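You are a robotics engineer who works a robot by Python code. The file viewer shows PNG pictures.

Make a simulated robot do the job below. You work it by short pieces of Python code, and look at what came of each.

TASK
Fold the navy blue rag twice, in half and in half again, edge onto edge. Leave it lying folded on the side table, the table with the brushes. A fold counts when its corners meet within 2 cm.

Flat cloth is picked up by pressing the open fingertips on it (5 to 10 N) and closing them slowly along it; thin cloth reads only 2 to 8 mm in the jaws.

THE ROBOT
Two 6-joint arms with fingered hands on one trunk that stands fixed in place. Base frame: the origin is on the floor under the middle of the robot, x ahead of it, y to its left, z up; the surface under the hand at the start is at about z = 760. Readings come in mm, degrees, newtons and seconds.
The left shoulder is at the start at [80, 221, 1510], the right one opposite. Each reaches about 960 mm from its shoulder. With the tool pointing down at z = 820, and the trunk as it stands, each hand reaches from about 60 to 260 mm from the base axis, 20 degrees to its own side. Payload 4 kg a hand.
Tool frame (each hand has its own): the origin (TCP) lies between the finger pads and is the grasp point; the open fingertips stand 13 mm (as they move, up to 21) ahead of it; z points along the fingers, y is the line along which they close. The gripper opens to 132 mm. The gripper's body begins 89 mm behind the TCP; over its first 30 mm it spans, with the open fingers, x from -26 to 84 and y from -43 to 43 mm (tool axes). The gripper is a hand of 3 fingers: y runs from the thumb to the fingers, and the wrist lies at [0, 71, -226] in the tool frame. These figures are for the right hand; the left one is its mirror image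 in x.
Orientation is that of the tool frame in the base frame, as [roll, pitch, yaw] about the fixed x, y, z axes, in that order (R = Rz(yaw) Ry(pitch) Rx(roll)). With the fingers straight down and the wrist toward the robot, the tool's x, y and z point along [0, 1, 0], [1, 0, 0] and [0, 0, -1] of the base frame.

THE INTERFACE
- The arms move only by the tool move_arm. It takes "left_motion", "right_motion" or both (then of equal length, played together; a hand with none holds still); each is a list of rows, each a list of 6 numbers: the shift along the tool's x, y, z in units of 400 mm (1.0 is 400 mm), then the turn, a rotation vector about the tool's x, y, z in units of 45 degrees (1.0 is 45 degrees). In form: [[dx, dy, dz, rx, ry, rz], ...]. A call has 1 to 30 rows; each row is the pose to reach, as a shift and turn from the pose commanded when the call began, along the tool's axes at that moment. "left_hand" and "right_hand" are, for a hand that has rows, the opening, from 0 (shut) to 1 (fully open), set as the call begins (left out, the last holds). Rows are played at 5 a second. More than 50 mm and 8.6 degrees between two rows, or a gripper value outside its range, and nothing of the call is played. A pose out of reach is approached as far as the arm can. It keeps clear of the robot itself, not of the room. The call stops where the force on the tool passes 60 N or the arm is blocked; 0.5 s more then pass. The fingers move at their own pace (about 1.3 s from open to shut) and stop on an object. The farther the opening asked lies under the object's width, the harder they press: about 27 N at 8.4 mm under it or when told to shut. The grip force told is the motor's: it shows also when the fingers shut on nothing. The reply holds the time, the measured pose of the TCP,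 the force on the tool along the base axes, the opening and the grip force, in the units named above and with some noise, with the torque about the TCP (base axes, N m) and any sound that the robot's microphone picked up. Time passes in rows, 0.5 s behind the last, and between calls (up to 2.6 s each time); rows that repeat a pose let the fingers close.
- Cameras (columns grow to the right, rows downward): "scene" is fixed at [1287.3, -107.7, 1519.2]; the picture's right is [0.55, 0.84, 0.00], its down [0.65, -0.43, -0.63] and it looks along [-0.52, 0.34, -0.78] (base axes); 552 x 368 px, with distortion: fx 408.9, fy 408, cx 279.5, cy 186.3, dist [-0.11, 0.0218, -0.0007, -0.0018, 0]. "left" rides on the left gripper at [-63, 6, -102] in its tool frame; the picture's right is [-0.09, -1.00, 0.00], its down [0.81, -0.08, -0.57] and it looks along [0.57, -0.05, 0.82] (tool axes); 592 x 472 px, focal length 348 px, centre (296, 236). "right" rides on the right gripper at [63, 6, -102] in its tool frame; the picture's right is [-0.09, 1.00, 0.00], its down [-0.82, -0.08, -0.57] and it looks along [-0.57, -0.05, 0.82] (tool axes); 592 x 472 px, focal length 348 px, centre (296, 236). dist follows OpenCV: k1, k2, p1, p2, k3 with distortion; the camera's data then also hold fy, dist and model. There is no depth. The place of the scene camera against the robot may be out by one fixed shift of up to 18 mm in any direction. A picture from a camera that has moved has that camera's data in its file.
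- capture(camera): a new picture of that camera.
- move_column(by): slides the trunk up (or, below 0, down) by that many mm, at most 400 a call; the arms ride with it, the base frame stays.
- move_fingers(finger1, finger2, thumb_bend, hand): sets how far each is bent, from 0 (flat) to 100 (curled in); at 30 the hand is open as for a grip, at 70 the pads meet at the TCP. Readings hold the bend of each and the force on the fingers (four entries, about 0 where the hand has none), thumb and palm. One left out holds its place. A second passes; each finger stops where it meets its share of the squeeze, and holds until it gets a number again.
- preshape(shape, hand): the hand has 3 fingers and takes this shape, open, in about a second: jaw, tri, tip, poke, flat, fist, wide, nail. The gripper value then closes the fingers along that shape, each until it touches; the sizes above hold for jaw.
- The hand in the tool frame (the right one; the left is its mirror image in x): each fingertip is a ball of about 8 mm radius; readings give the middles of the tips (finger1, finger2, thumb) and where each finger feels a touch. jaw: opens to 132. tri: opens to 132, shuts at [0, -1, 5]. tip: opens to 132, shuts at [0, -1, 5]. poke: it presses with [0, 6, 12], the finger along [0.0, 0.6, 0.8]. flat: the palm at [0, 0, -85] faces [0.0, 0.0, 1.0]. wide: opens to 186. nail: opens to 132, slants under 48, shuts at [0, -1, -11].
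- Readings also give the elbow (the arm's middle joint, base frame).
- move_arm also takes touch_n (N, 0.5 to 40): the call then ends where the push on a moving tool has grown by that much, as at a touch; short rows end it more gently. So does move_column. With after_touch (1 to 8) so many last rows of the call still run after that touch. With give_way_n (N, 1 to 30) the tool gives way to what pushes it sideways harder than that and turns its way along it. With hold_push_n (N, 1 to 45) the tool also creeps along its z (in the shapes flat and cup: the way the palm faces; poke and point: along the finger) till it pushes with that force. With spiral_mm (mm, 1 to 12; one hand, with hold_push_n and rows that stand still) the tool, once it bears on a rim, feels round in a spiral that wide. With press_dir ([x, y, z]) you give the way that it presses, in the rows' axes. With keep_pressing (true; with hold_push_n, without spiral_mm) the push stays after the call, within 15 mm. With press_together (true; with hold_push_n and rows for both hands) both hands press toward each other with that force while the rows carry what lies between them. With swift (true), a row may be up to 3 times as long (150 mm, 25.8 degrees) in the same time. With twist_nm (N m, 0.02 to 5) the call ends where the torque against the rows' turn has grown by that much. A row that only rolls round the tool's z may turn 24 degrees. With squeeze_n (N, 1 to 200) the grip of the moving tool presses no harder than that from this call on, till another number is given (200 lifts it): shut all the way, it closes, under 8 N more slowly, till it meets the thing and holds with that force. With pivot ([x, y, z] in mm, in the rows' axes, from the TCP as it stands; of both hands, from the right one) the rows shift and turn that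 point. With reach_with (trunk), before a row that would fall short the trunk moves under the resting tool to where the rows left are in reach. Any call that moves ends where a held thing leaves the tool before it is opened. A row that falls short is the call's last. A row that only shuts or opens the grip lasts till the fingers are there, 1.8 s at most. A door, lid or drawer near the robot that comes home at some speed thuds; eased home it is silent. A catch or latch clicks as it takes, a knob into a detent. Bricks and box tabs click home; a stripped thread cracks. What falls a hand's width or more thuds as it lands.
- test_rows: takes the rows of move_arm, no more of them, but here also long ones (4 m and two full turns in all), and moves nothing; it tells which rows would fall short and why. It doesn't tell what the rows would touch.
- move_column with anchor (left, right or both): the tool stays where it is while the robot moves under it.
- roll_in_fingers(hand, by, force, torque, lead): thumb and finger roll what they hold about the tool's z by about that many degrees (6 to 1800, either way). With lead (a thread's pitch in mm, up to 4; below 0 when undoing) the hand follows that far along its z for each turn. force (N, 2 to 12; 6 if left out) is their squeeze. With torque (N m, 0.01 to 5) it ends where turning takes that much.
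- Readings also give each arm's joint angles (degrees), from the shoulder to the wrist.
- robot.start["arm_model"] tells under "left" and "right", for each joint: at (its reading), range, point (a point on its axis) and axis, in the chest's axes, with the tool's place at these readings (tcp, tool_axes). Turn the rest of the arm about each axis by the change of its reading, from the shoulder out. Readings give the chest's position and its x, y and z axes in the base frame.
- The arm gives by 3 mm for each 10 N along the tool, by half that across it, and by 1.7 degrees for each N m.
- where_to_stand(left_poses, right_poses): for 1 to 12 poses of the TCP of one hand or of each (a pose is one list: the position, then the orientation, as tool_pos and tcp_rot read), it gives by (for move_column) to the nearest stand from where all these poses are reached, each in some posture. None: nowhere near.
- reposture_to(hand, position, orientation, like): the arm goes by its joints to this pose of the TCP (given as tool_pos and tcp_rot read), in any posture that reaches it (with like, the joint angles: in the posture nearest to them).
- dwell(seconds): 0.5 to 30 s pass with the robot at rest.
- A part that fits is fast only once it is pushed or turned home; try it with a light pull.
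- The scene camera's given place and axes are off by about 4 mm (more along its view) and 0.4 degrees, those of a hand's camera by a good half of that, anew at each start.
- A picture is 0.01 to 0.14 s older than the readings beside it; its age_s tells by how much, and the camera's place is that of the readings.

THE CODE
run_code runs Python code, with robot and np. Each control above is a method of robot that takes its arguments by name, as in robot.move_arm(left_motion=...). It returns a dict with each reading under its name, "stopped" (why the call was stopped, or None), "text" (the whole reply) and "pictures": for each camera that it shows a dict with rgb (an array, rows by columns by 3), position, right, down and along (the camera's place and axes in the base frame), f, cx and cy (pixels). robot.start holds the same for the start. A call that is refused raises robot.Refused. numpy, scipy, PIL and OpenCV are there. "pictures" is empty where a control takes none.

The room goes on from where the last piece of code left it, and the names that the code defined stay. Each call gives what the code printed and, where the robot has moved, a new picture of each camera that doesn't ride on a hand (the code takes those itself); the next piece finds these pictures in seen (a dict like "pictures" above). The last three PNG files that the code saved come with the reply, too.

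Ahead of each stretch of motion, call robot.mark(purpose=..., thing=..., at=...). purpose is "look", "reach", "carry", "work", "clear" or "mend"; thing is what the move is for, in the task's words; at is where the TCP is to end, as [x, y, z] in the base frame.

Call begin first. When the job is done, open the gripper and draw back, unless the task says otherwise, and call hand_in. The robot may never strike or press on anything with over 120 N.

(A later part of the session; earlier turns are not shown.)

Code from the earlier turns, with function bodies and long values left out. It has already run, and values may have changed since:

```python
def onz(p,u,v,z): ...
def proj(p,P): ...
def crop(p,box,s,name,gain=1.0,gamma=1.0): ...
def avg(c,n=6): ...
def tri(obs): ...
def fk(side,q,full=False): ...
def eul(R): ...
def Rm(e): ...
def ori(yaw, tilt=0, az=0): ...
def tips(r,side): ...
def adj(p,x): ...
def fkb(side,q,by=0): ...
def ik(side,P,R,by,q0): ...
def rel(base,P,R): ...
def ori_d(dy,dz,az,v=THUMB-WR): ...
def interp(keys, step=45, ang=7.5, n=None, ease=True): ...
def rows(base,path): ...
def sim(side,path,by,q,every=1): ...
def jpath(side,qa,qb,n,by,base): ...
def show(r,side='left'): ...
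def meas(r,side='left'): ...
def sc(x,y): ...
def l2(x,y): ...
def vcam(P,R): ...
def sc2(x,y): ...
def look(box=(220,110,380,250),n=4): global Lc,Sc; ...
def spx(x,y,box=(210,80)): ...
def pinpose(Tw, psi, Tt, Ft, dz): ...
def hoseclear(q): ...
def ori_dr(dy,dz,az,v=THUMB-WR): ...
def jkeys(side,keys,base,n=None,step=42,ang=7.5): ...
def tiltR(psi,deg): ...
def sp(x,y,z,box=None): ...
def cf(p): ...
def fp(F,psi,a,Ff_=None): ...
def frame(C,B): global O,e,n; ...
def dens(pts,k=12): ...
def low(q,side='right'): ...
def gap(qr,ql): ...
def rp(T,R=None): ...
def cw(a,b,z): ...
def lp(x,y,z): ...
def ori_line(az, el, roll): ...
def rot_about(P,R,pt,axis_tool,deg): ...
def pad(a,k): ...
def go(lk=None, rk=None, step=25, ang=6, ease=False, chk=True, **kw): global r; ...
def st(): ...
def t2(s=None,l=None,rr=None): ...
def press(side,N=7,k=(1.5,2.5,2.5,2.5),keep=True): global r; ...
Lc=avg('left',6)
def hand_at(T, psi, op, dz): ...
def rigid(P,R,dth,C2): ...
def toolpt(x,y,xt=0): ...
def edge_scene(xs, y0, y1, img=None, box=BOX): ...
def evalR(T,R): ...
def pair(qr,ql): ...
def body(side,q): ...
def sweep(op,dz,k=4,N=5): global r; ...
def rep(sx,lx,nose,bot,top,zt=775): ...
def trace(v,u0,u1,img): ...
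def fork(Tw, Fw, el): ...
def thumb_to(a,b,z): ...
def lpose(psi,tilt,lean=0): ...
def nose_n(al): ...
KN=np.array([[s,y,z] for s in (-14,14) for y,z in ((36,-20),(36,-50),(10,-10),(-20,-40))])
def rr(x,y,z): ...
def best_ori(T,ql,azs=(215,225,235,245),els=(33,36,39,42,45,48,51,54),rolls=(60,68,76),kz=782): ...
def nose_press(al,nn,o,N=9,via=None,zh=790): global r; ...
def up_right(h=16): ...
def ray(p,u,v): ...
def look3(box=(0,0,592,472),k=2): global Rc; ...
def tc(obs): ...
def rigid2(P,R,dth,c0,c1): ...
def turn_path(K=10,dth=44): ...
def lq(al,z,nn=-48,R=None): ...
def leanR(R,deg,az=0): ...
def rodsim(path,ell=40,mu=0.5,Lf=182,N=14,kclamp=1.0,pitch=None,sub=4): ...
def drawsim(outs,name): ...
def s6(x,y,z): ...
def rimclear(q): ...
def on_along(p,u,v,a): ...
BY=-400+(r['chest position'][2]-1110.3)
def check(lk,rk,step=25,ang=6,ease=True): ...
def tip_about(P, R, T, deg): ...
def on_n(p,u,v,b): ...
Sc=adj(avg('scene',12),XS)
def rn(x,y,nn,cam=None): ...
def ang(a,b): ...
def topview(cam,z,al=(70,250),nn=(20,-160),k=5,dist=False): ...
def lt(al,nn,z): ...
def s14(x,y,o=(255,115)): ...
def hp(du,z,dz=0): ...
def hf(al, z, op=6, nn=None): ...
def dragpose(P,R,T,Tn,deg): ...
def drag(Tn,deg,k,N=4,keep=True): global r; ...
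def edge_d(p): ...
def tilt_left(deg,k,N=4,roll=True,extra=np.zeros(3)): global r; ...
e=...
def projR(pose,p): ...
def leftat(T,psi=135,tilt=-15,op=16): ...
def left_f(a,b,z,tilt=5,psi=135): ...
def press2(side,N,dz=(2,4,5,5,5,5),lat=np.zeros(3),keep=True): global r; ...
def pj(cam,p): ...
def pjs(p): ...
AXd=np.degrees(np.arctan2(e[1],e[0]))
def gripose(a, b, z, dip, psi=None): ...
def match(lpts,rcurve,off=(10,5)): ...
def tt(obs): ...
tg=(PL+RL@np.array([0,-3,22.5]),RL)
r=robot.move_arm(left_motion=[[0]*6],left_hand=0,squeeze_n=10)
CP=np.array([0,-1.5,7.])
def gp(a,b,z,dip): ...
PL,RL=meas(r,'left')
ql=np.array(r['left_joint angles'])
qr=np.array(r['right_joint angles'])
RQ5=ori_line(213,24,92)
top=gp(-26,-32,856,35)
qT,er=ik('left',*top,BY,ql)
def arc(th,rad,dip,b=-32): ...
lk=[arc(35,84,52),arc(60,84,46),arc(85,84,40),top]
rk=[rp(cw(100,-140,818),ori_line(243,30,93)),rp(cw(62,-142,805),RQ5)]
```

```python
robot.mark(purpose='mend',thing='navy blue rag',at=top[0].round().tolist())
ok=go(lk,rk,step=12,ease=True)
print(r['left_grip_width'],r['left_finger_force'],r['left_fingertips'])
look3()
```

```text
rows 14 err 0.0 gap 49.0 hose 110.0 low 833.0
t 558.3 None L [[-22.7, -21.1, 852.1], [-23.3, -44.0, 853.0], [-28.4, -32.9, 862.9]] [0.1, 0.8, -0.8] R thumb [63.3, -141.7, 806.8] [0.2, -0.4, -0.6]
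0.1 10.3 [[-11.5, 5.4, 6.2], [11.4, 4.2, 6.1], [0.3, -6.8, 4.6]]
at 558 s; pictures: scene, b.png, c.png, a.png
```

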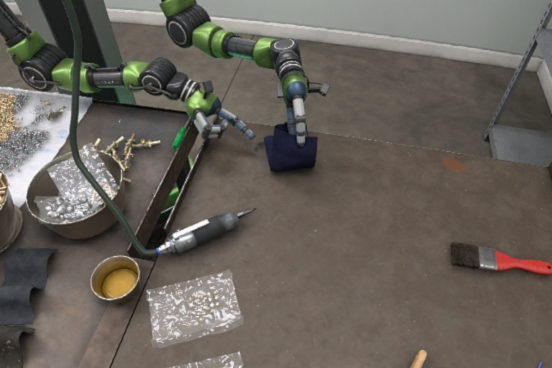

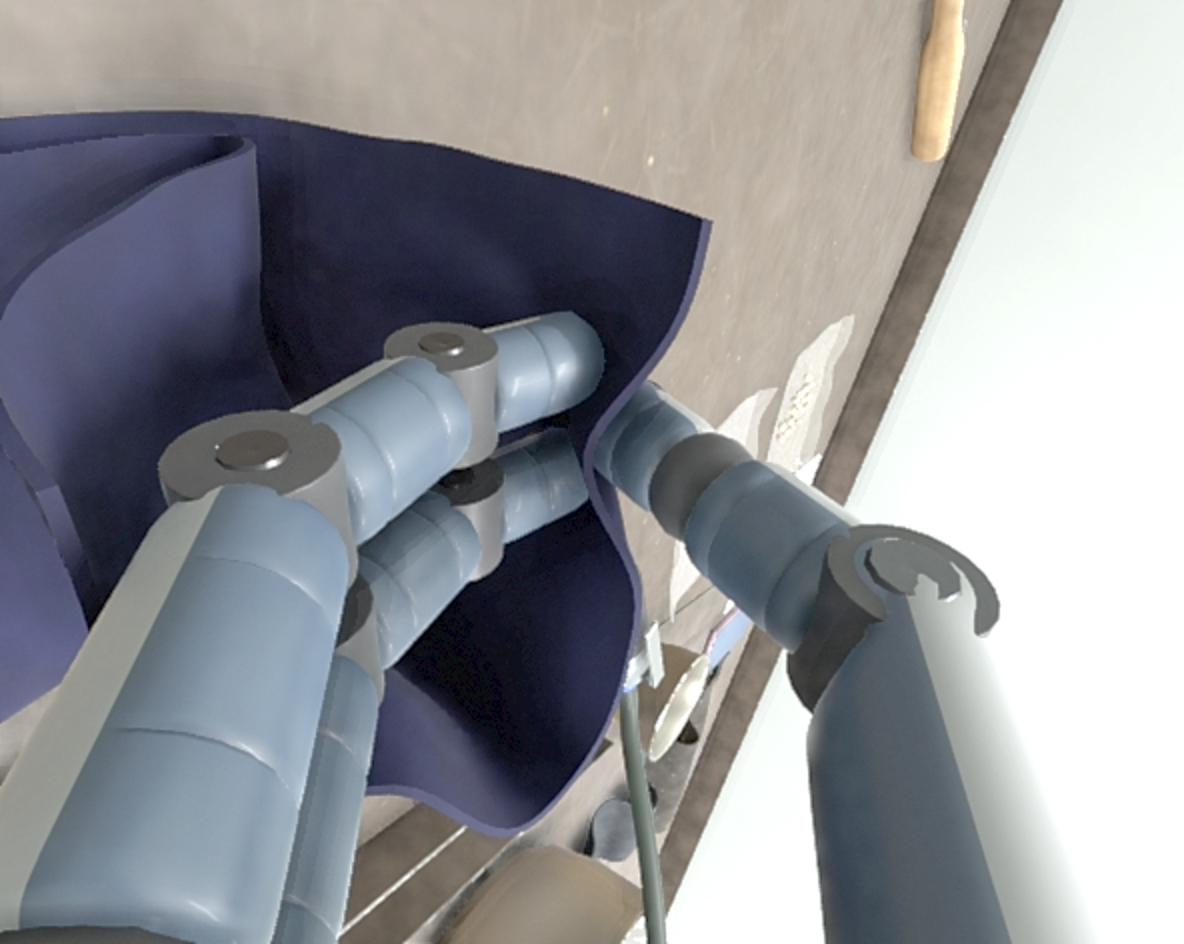

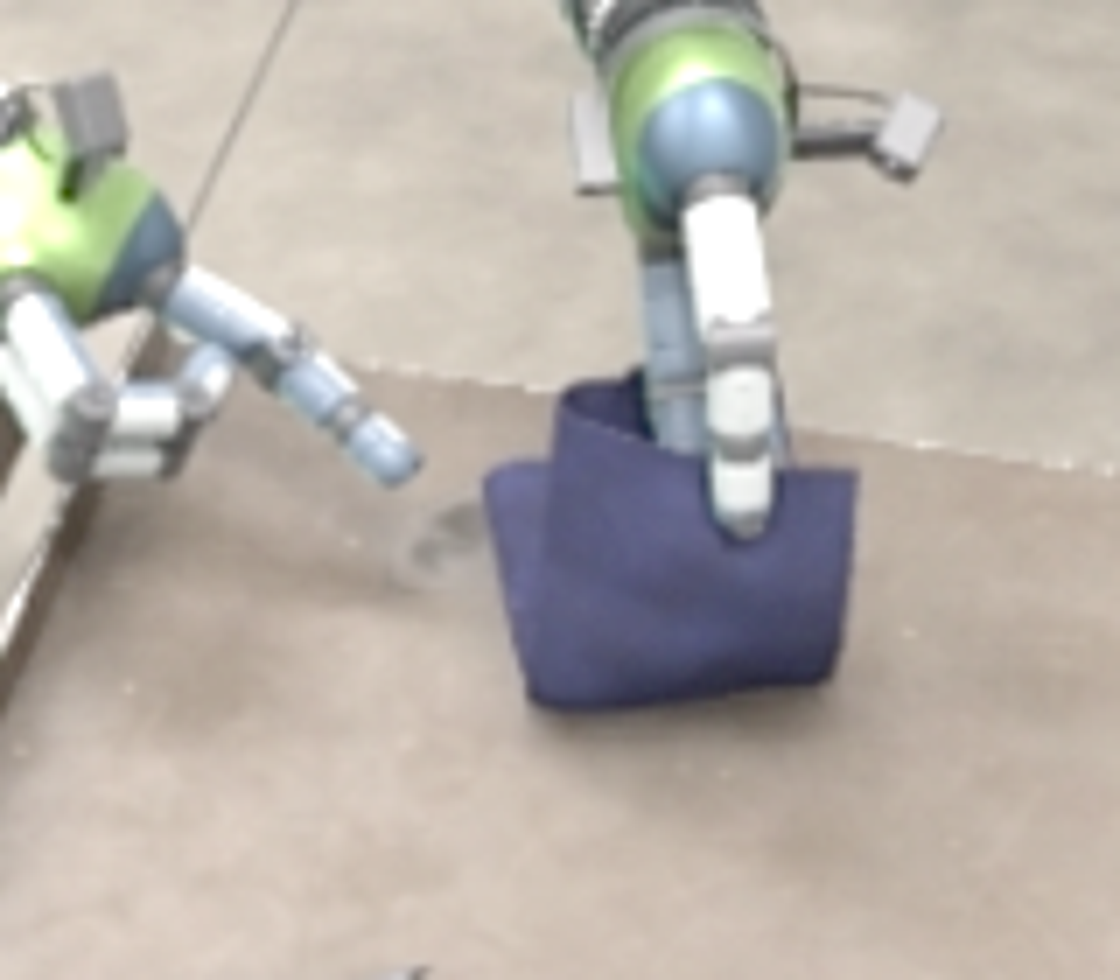

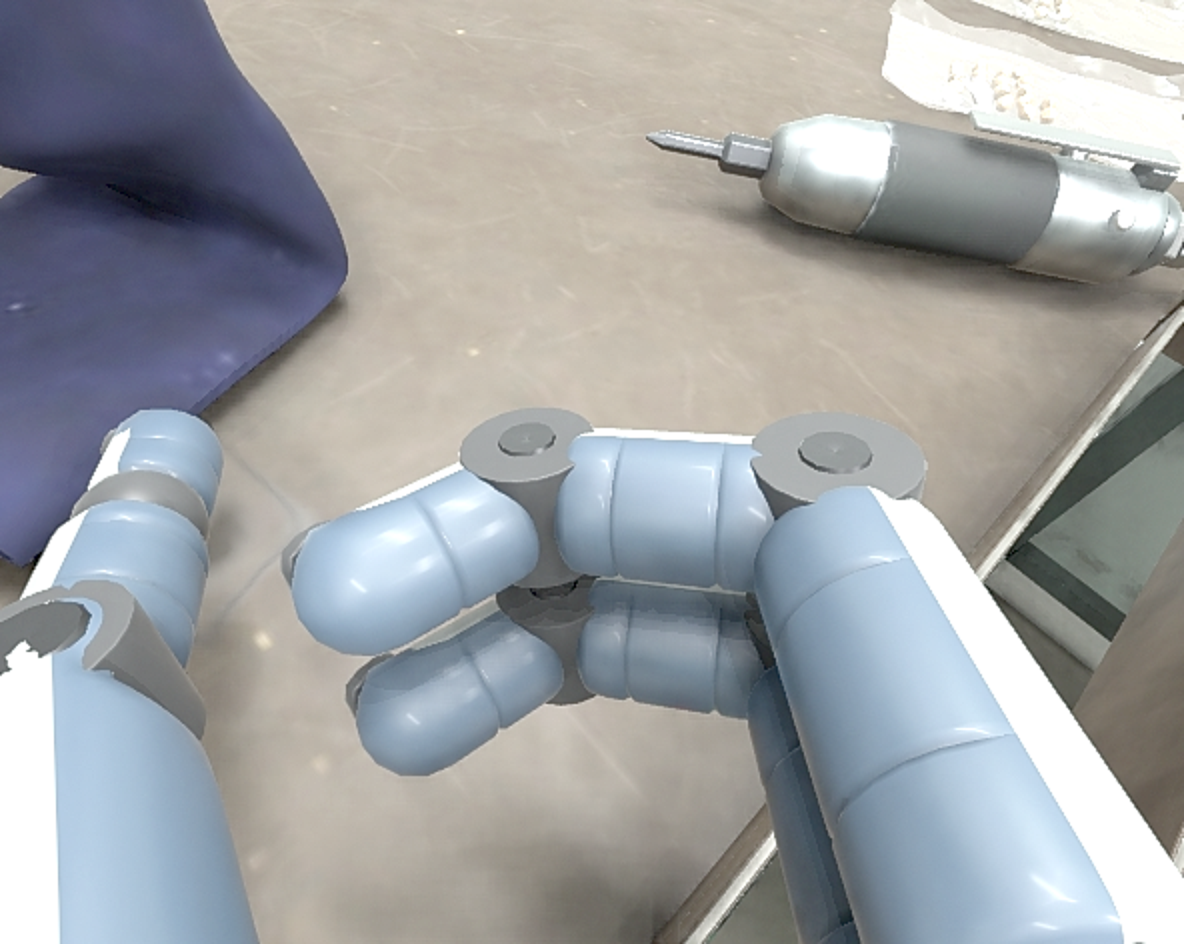

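```python
print('NL',rr(33,565,761),'hemnose',t2(s=(530,695),rr=(354,280)),[rr(354,280,z).tolist() for z in (765,775)])
print('Lc',cf(Lc['position']))
for nm,p in dict(inose=(250,145),outer0=(240,115),o1=(380,138),o2=(500,160),C=(708,221),Dfree=(150,185),Dcorner=(0,310),A=(0,152),Bedge=(0,118)).items():
    print(nm,[lp(*p,z).tolist() for z in (762,775,790,810,830,860)])
print('C',t2(l=(708,221),s=(859,470)),'NR',t2(l=(510,832),s=(560,395)),'freenose',[cf(sp(832,678,z)).tolist() for z in (765,775,785)])
for p in [(0,165),(100,182),(200,222),(300,262)]: print(p,[rr(p[0]+8,p[1],z).tolist() for z in (770,780,790,800)])
```

```text
NL [  86.  -101.4  761. ] hemnose ([-23.1, -102.5, 770.8], 1.2) [[-28.2, -99.0, 765.0], [-19.4, -107.5, 775.0]]
Lc [ 64.8  30.9 914.3]
inose [[-27.9, -3.9, 762.0], [-19.9, -0.9, 775.0], [-10.8, 2.5, 790.0], [1.4, 7.1, 810.0], [13.5, 11.6, 830.0], [31.8, 18.5, 860.0]]
outer0 [[-26.8, 2.0, 762.0], [-19.0, 4.5, 775.0], [-10.0, 7.3, 790.0], [2.1, 11.1, 810.0], [14.1, 14.9, 830.0], [32.1, 20.6, 860.0]]
o1 [[-63.2, -5.4, 762.0], [-52.3, -2.3, 775.0], [-39.7, 1.2, 790.0], [-22.9, 6.0, 810.0], [-6.1, 10.8, 830.0], [19.2, 17.9, 860.0]]
o2 [[-108.8, -15.4, 762.0], [-94.0, -11.5, 775.0], [-76.9, -6.9, 790.0], [-54.1, -0.8, 810.0], [-31.3, 5.3, 830.0], [2.9, 14.4, 860.0]]
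C [[-265.6, -60.3, 762.0], [-237.4, -52.5, 775.0], [-204.8, -43.5, 790.0], [-161.4, -31.6, 810.0], [-118.1, -19.6, 830.0], [-53.0, -1.6, 860.0]]
Dfree [[-5.3, -9.1, 762.0], [0.7, -5.7, 775.0], [7.6, -1.8, 790.0], [16.8, 3.5, 810.0], [26.0, 8.7, 830.0], [39.8, 16.6, 860.0]]
Dcorner [[25.9, -26.4, 762.0], [29.2, -21.6, 775.0], [33.0, -15.9, 790.0], [38.1, -8.4, 810.0], [43.3, -0.8, 830.0], [50.9, 10.4, 860.0]]
A [[17.2, -0.9, 762.0], [21.3, 1.8, 775.0], [26.0, 4.9, 790.0], [32.2, 9.1, 810.0], [38.5, 13.3, 830.0], [47.8, 19.5, 860.0]]
Bedge [[15.5, 4.1, 762.0], [19.7, 6.4, 775.0], [24.6, 9.0, 790.0], [31.0, 12.6, 810.0], [37.5, 16.1, 830.0], [47.2, 21.3, 860.0]]
C ([-27.8, 5.7, 871.6], 0.4) NR ([16.1, -86.2, 875.6], 0.9) freenose [[-22.7, 5.5, 765.0], [-31.4, 3.3, 775.0], [-40.2, 1.0, 785.0]]
(0, 165) [[-3.3, 11.7, 770.0], [4.1, -4.5, 780.0], [11.5, -20.8, 790.0], [18.9, -37.0, 800.0]]
(100, 182) [[-15.2, -15.7, 770.0], [-6.9, -30.1, 780.0], [1.3, -44.5, 790.0], [9.5, -58.9, 800.0]]
(200, 222) [[-18.7, -52.2, 770.0], [-10.3, -64.1, 780.0], [-1.8, -76.0, 790.0], [6.6, -87.9, 800.0]]
(300, 262) [[-22.2, -87.5, 770.0], [-13.5, -97.0, 780.0], [-4.8, -106.5, 790.0], [3.9, -116.0, 800.0]]
at 558 s; pictures: none, as the robot has not moved
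```

```python
robot.mark(purpose='mend',thing='navy blue rag',at=rp(cw(24,-34,774),RQ5)[0].round().tolist())
ok=go(None,[rp(cw(46,-105,795),RQ5),rp(cw(32,-66,788),RQ5),rp(cw(24,-34,783),RQ5)],step=14,ease=True)
if ok: press2('right',10,dz=(2,4,6,6,6,6))
look3()
```

```text
rows 11 err 0.0 gap 20.0 hose 200.0 low 836.0
t 561.0 None L [[-22.5, -21.1, 852.0], [-23.1, -44.0, 852.9], [-28.2, -33.0, 862.8]] [0.2, 0.1, -0.2] R thumb [22.3, -35.6, 782.4] [0.7, 1.6, -0.5]
t 562.4 None L [[-22.3, -22.3, 851.9], [-22.9, -45.2, 852.8], [-28.0, -34.2, 862.7]] [0.4, 0.5, -0.4] R thumb [20.7, -33.7, 772.0] [-0.9, -1.3, 10.2]
at 562 s; pictures: scene, b.png, c.png, a.png
```

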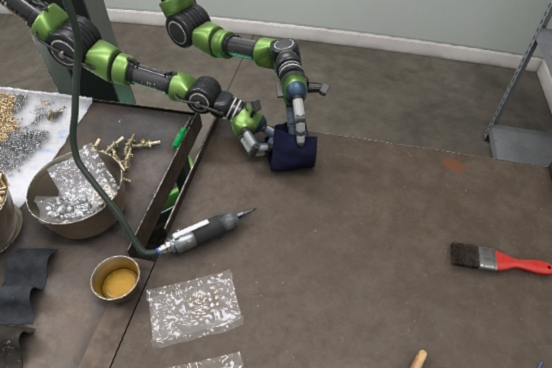

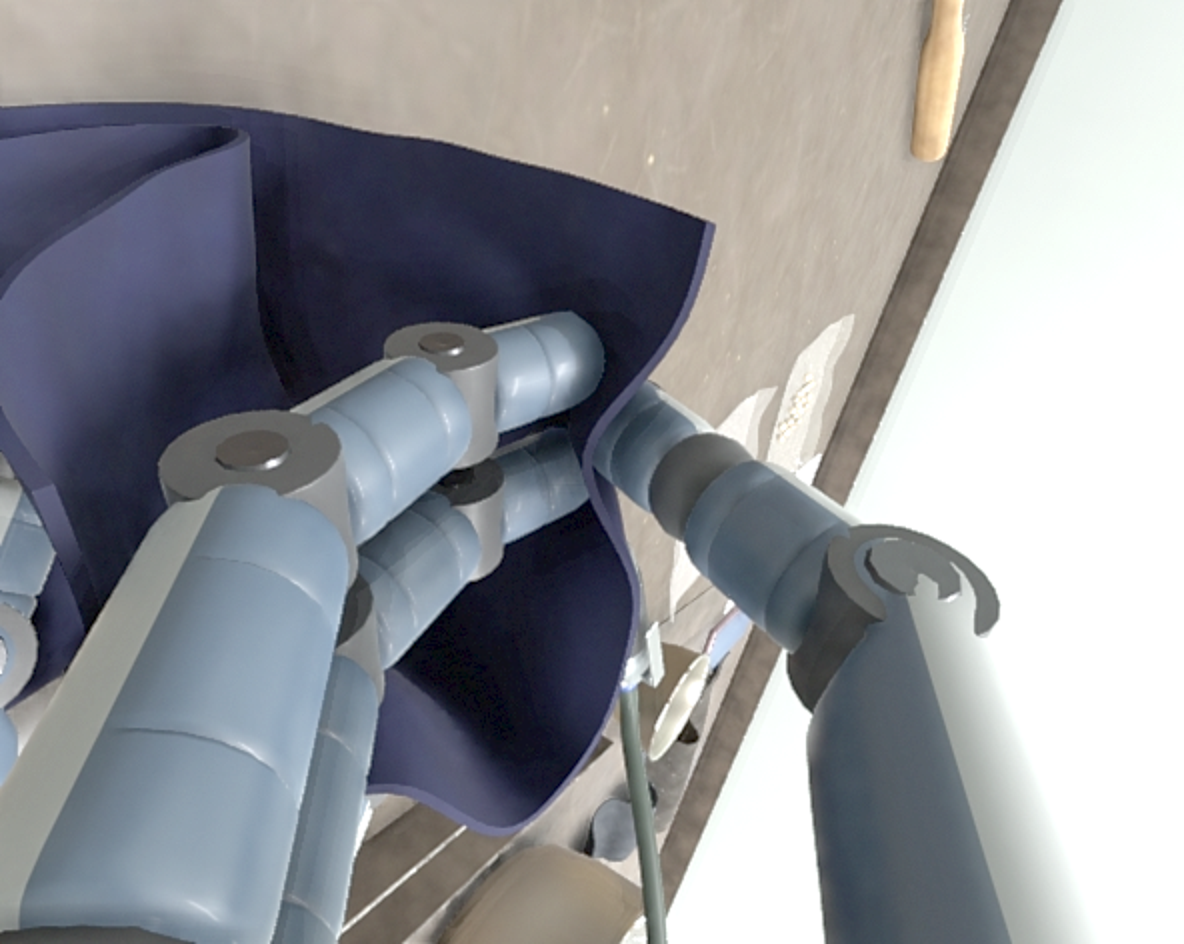

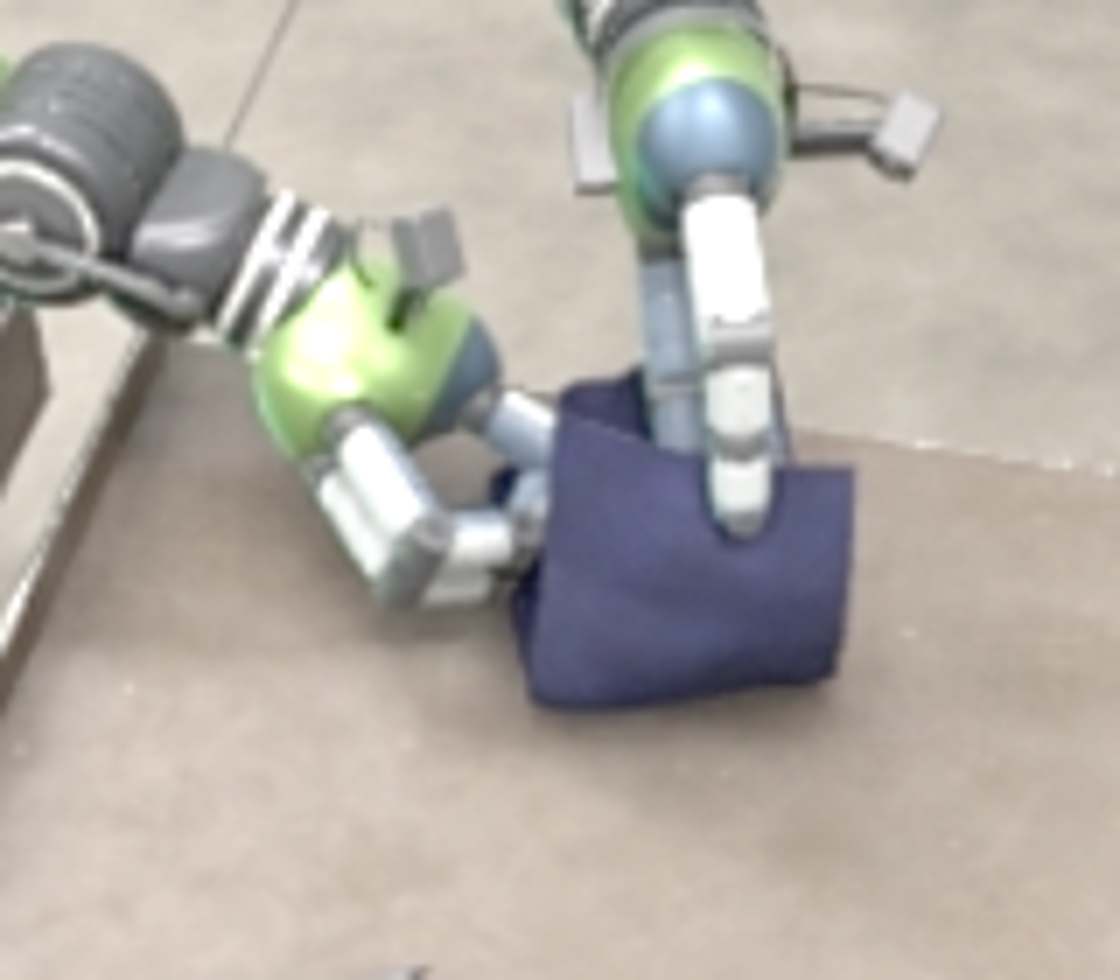

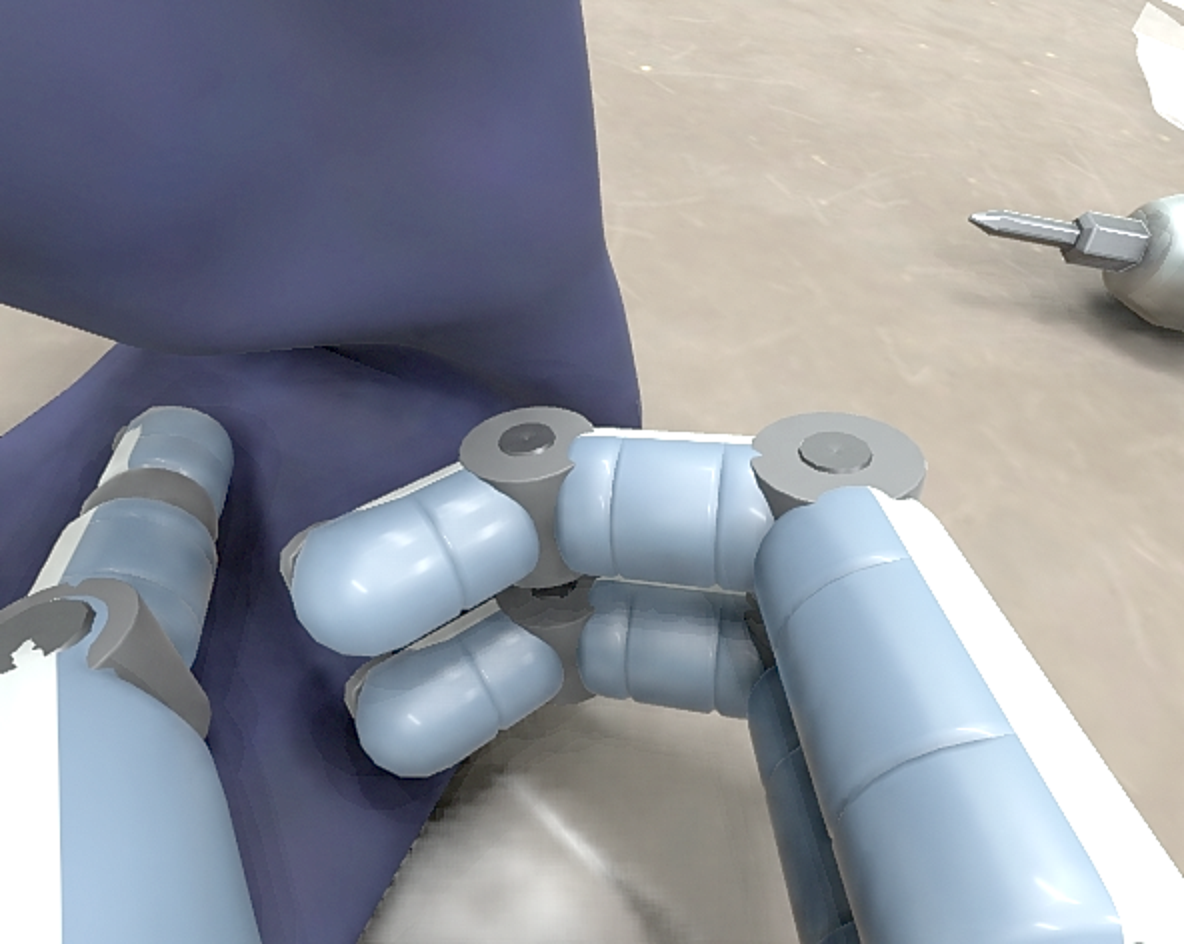

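```python
CP=np.array([0,-1,5.5])
PL,RL=meas(r,'left'); print('G',cf(PL+RL@CP))
tg=gp(-39,-33,870,35)
robot.mark(purpose='mend',thing='navy blue rag',at=gp(-43,-33,877,35)[0].round().tolist())
r=robot.move_arm(left_motion=rows((PL,RL),interp([(PL,RL),tg],step=4,ease=False)),touch_n=3); st()
PL,RL=meas(r,'left'); print('G',cf(PL+RL@CP))
look3()
```

```text
G [-25.4 -33.9 857.5]
t 564.0 None L [[-36.1, -20.7, 863.5], [-36.7, -43.6, 864.4], [-41.8, -32.6, 874.3]] [0.5, 0.3, 0.0] R thumb [20.8, -33.8, 772.1] [-0.8, -1.7, 10.4]
G [-39.2 -32.2 869.1]
at 564 s; pictures: scene, b.png, c.png, a.png
```

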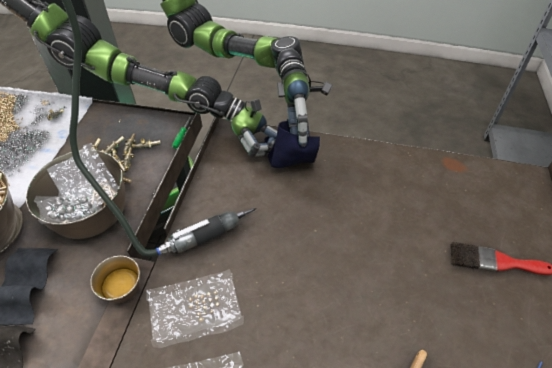

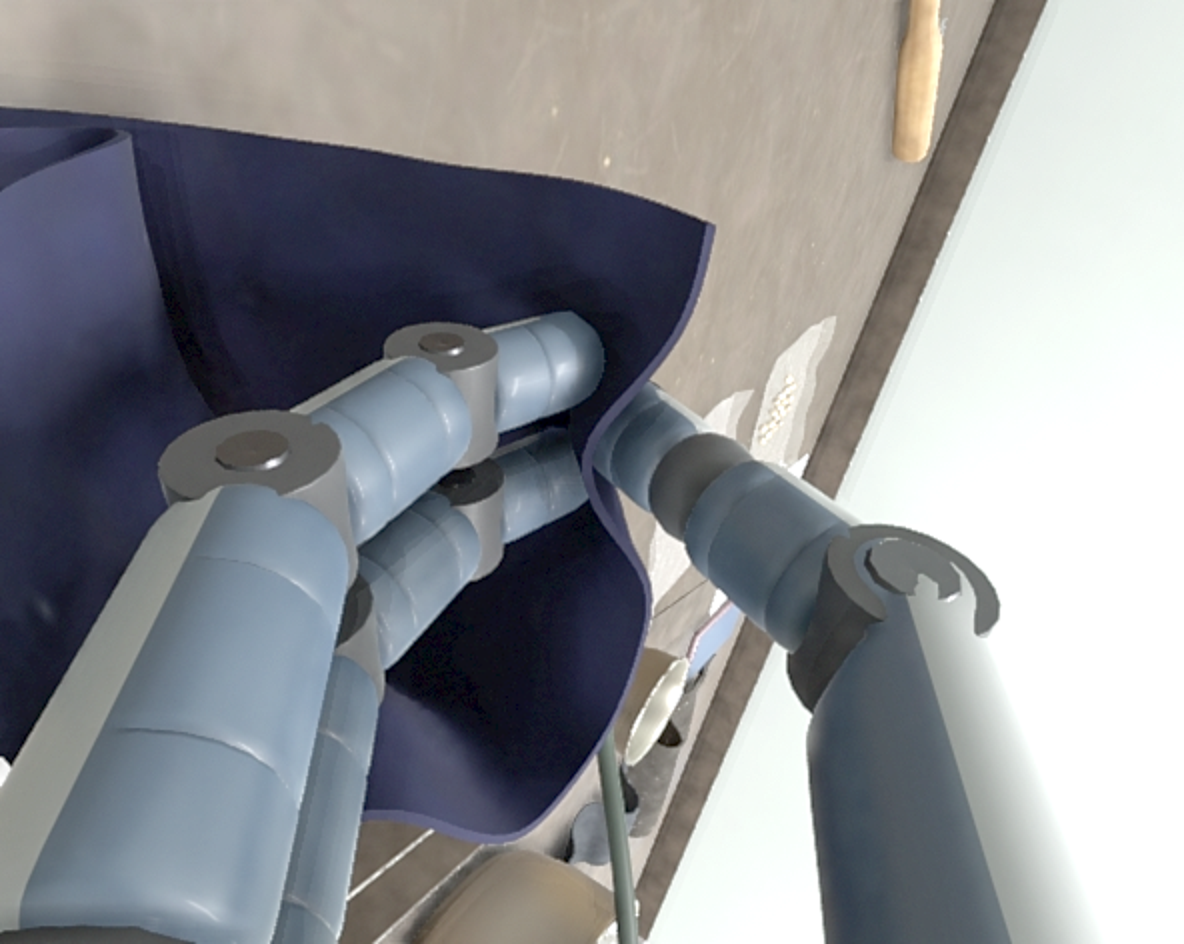

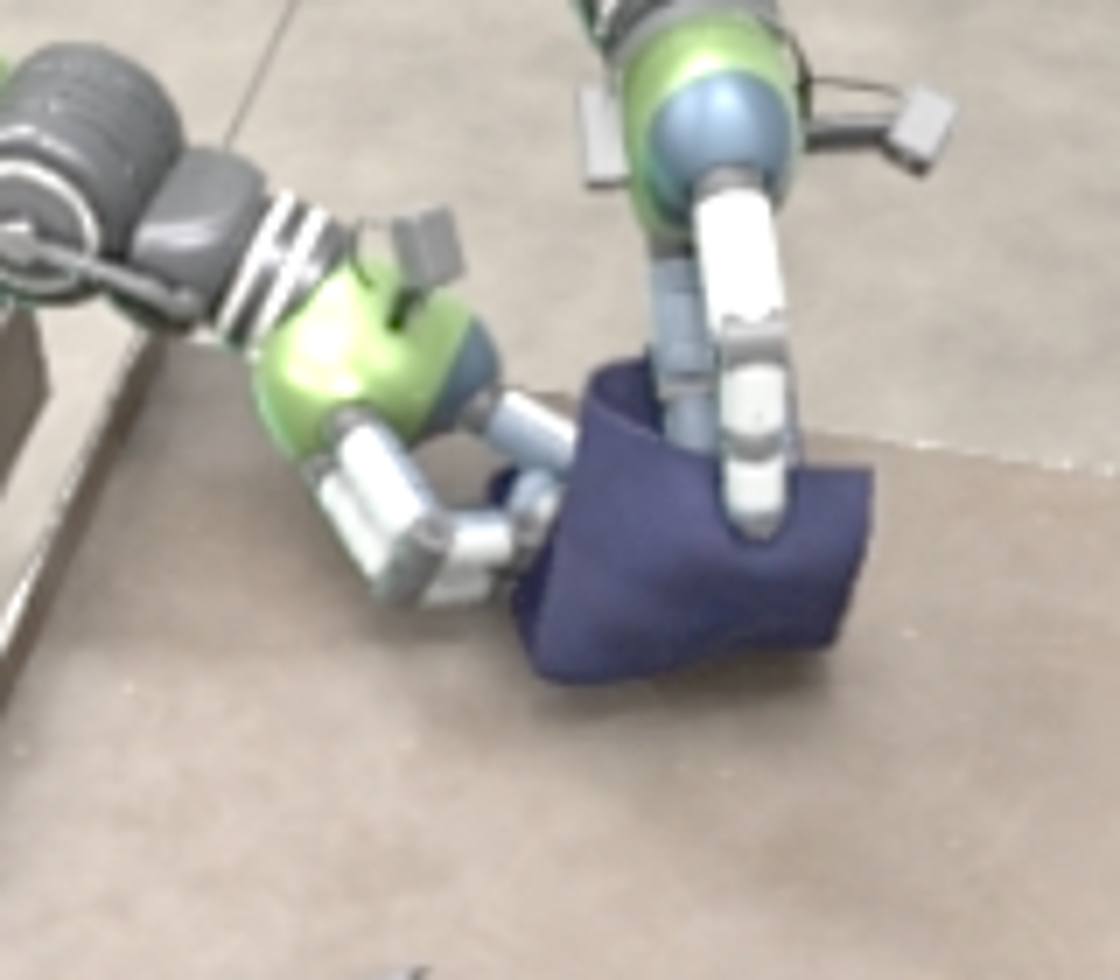

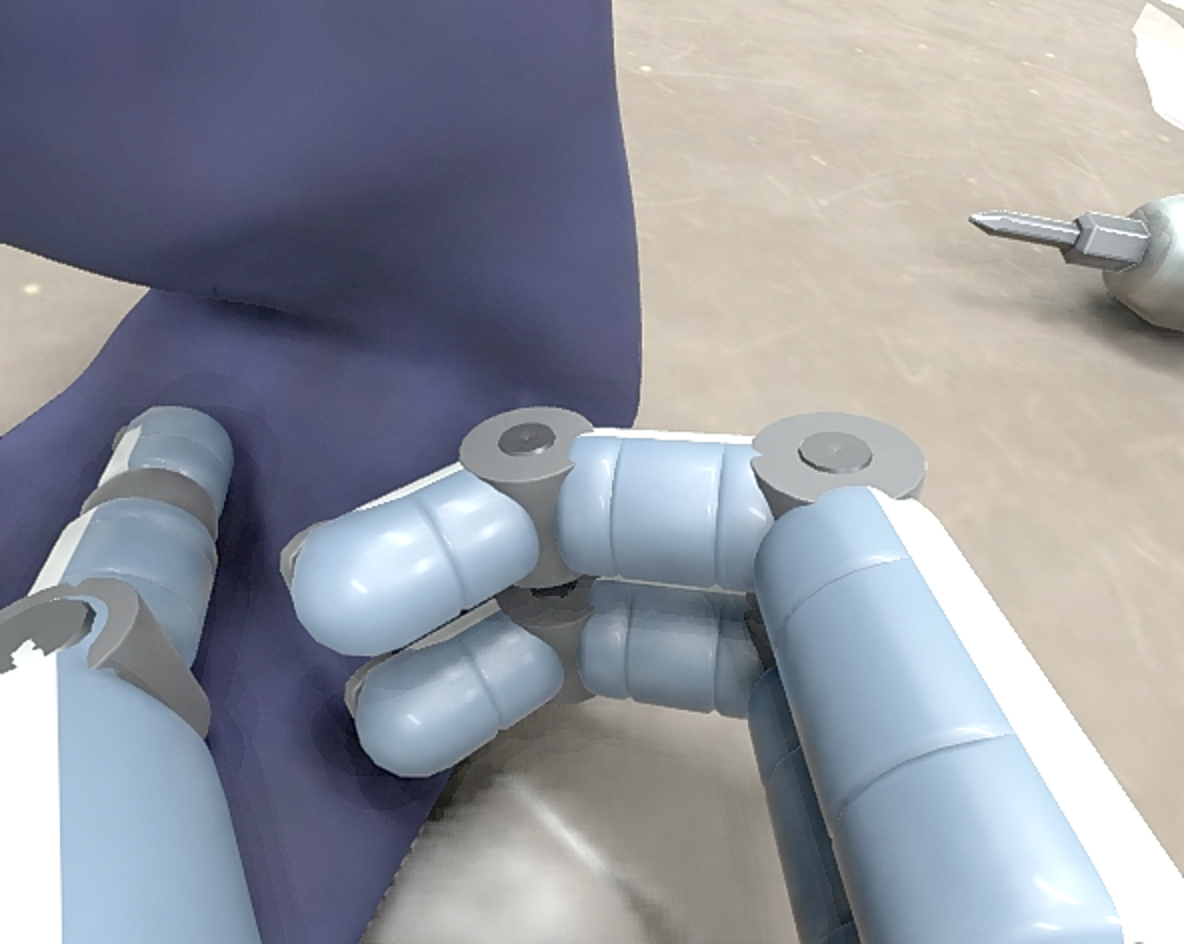

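```python
PL,RL=meas(r,'left'); dv=-0.5*e+np.array([0,0,0.866])
r=robot.move_arm(left_motion=[list(RL.T@dv*x/400)+[0,0,0] for x in np.arange(1,13)*1.5],touch_n=2); st()
PL,RL=meas(r,'left'); print('G',cf(PL+RL@CP),r['left_fingertips'])
look3()
```

```text
t 567.0 stopped in row 12 (left hand): the force on the tool changed by as much as was asked; the commanded pose now lies on the row's line, as far along as the tool got L [[-42.5, -20.6, 876.5], [-43.0, -43.5, 877.4], [-48.2, -32.5, 887.3]] [-1.5, -0.3, -1.9] R thumb [20.0, -32.7, 772.0] [0.1, -0.2, 10.2]
G [-45.6 -32.1 882. ] [[-11.5, 5.4, 6.2], [11.4, 4.2, 6.1], [0.3, -6.8, 4.6]]
at 567 s; pictures: scene, b.png, c.png, a.png
```

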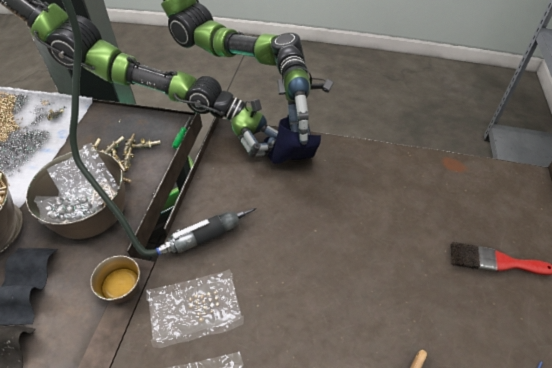

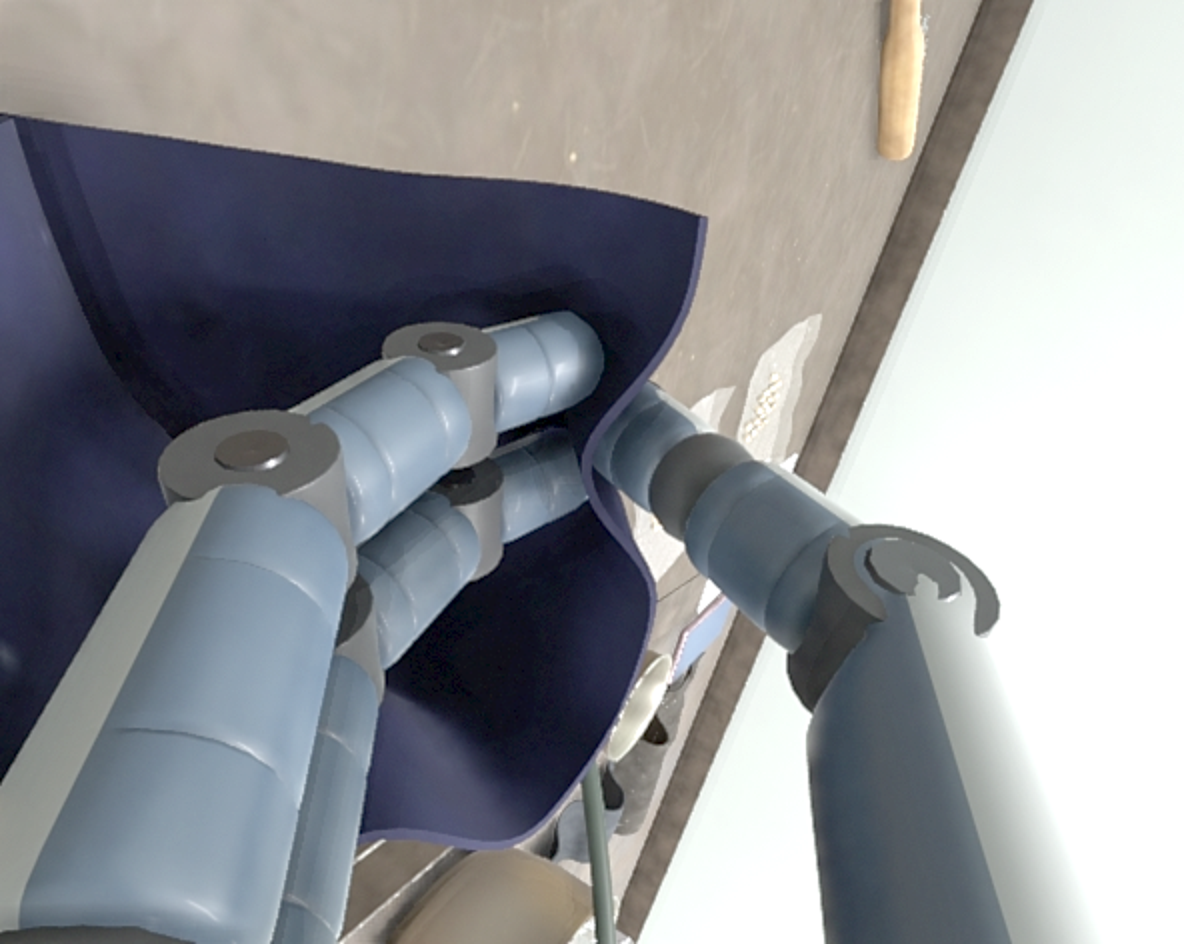

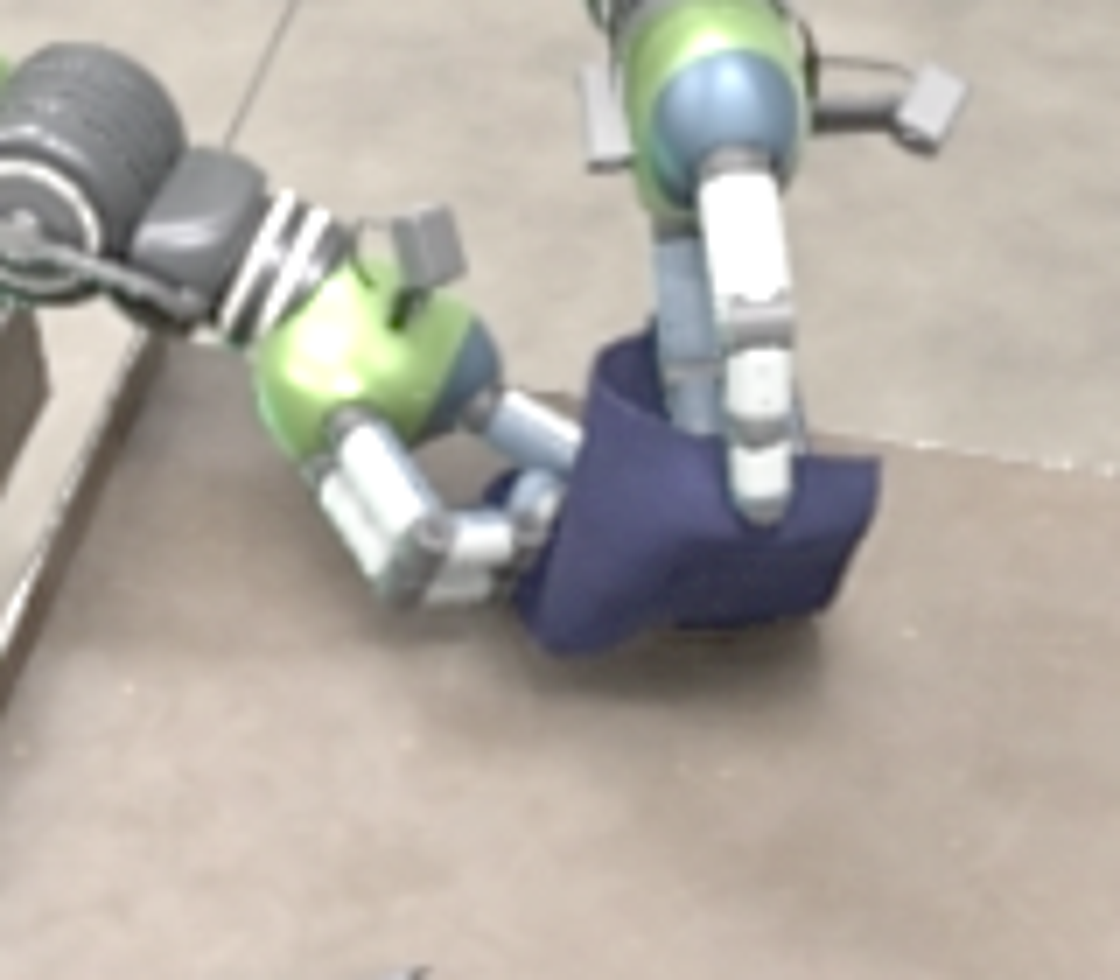

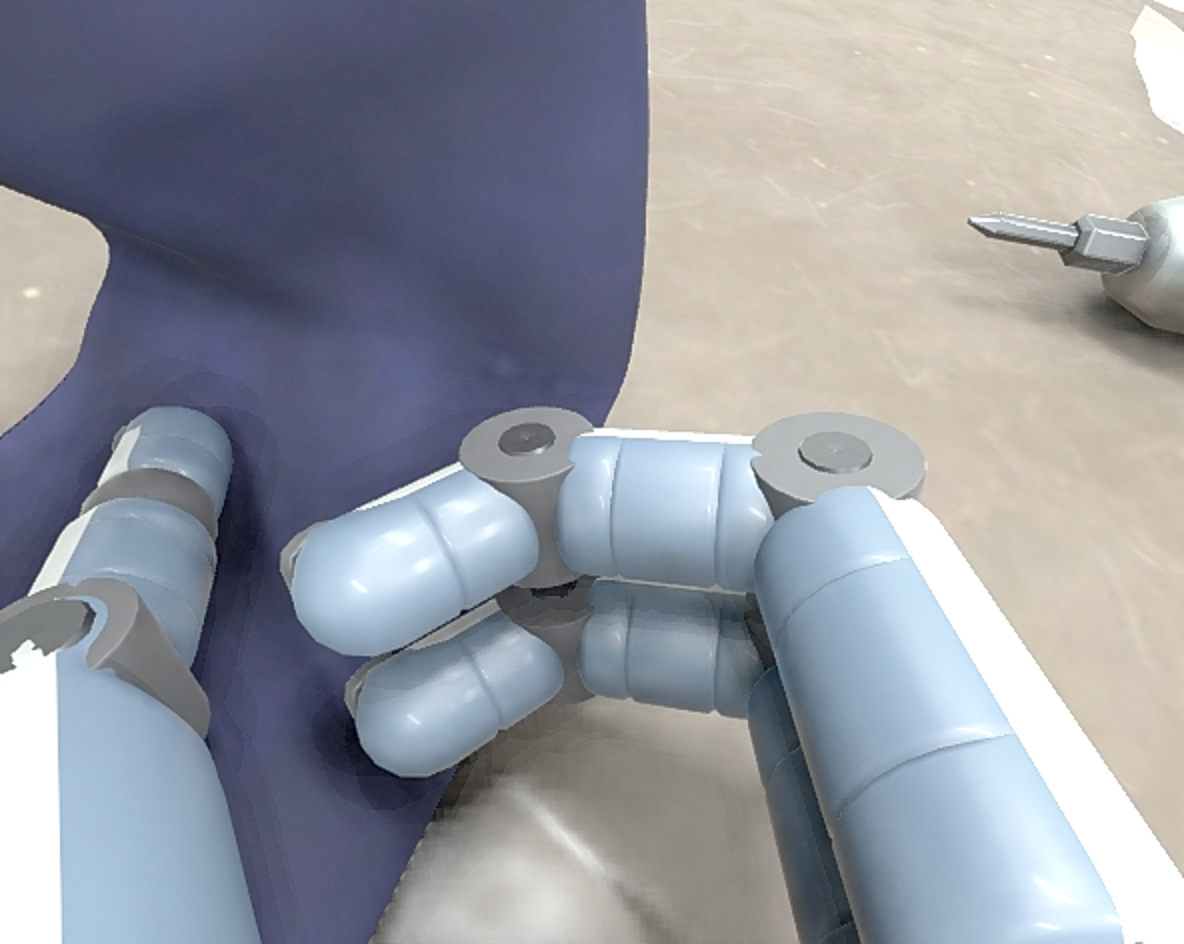

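```python
crop(Sc,(262,108,332,173),16,'c.png',2.0,0.5)
crop(Lc,(0,40,380,440),2.6,'b.png',2.4,0.5) if False else crop(Lc,(0,40,380,440),3,'b.png',2.4,0.5)
print('C',t2(l=(703,217),s=(880,459)),'Lc',cf(Lc['position']))
for p in [(640,199),(590,188),(520,179),(430,175),(300,158),(150,136)]:
    print(p,[lp(*p,z).tolist() for z in (840,855,865,875,885)])
print([ (z,cf(sp(878,512,z)).tolist()) for z in (860,870,880)])
```

```text
C ([-47.7, 6.3, 895.5], 0.8) Lc [ 46.7  31.1 939.7]
(640, 199) [[-124.3, -15.0, 840.0], [-98.6, -8.1, 855.0], [-81.4, -3.5, 865.0], [-64.3, 1.2, 875.0], [-47.1, 5.8, 885.0]]
(590, 188) [[-99.9, -8.9, 840.0], [-77.8, -2.9, 855.0], [-63.1, 1.1, 865.0], [-48.4, 5.1, 875.0], [-33.7, 9.1, 885.0]]
(520, 179) [[-73.5, -3.6, 840.0], [-55.4, 1.6, 855.0], [-43.4, 5.1, 865.0], [-31.3, 8.6, 875.0], [-19.2, 12.1, 885.0]]
(430, 175) [[-48.0, 0.3, 840.0], [-33.8, 4.9, 855.0], [-24.3, 8.0, 865.0], [-14.8, 11.1, 875.0], [-5.3, 14.2, 885.0]]
(300, 158) [[-21.8, 5.8, 840.0], [-11.5, 9.6, 855.0], [-4.6, 12.2, 865.0], [2.3, 14.7, 875.0], [9.1, 17.2, 885.0]]
(150, 136) [[-0.8, 10.5, 840.0], [6.4, 13.6, 855.0], [11.1, 15.7, 865.0], [15.9, 17.8, 875.0], [20.6, 19.8, 885.0]]
[(860, [-36.2, 11.7, 860.0]), (870, [-46.0, 8.9, 870.0]), (880, [-55.8, 6.2, 880.0])]
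at 567 s; pictures: c.png, b.png
```

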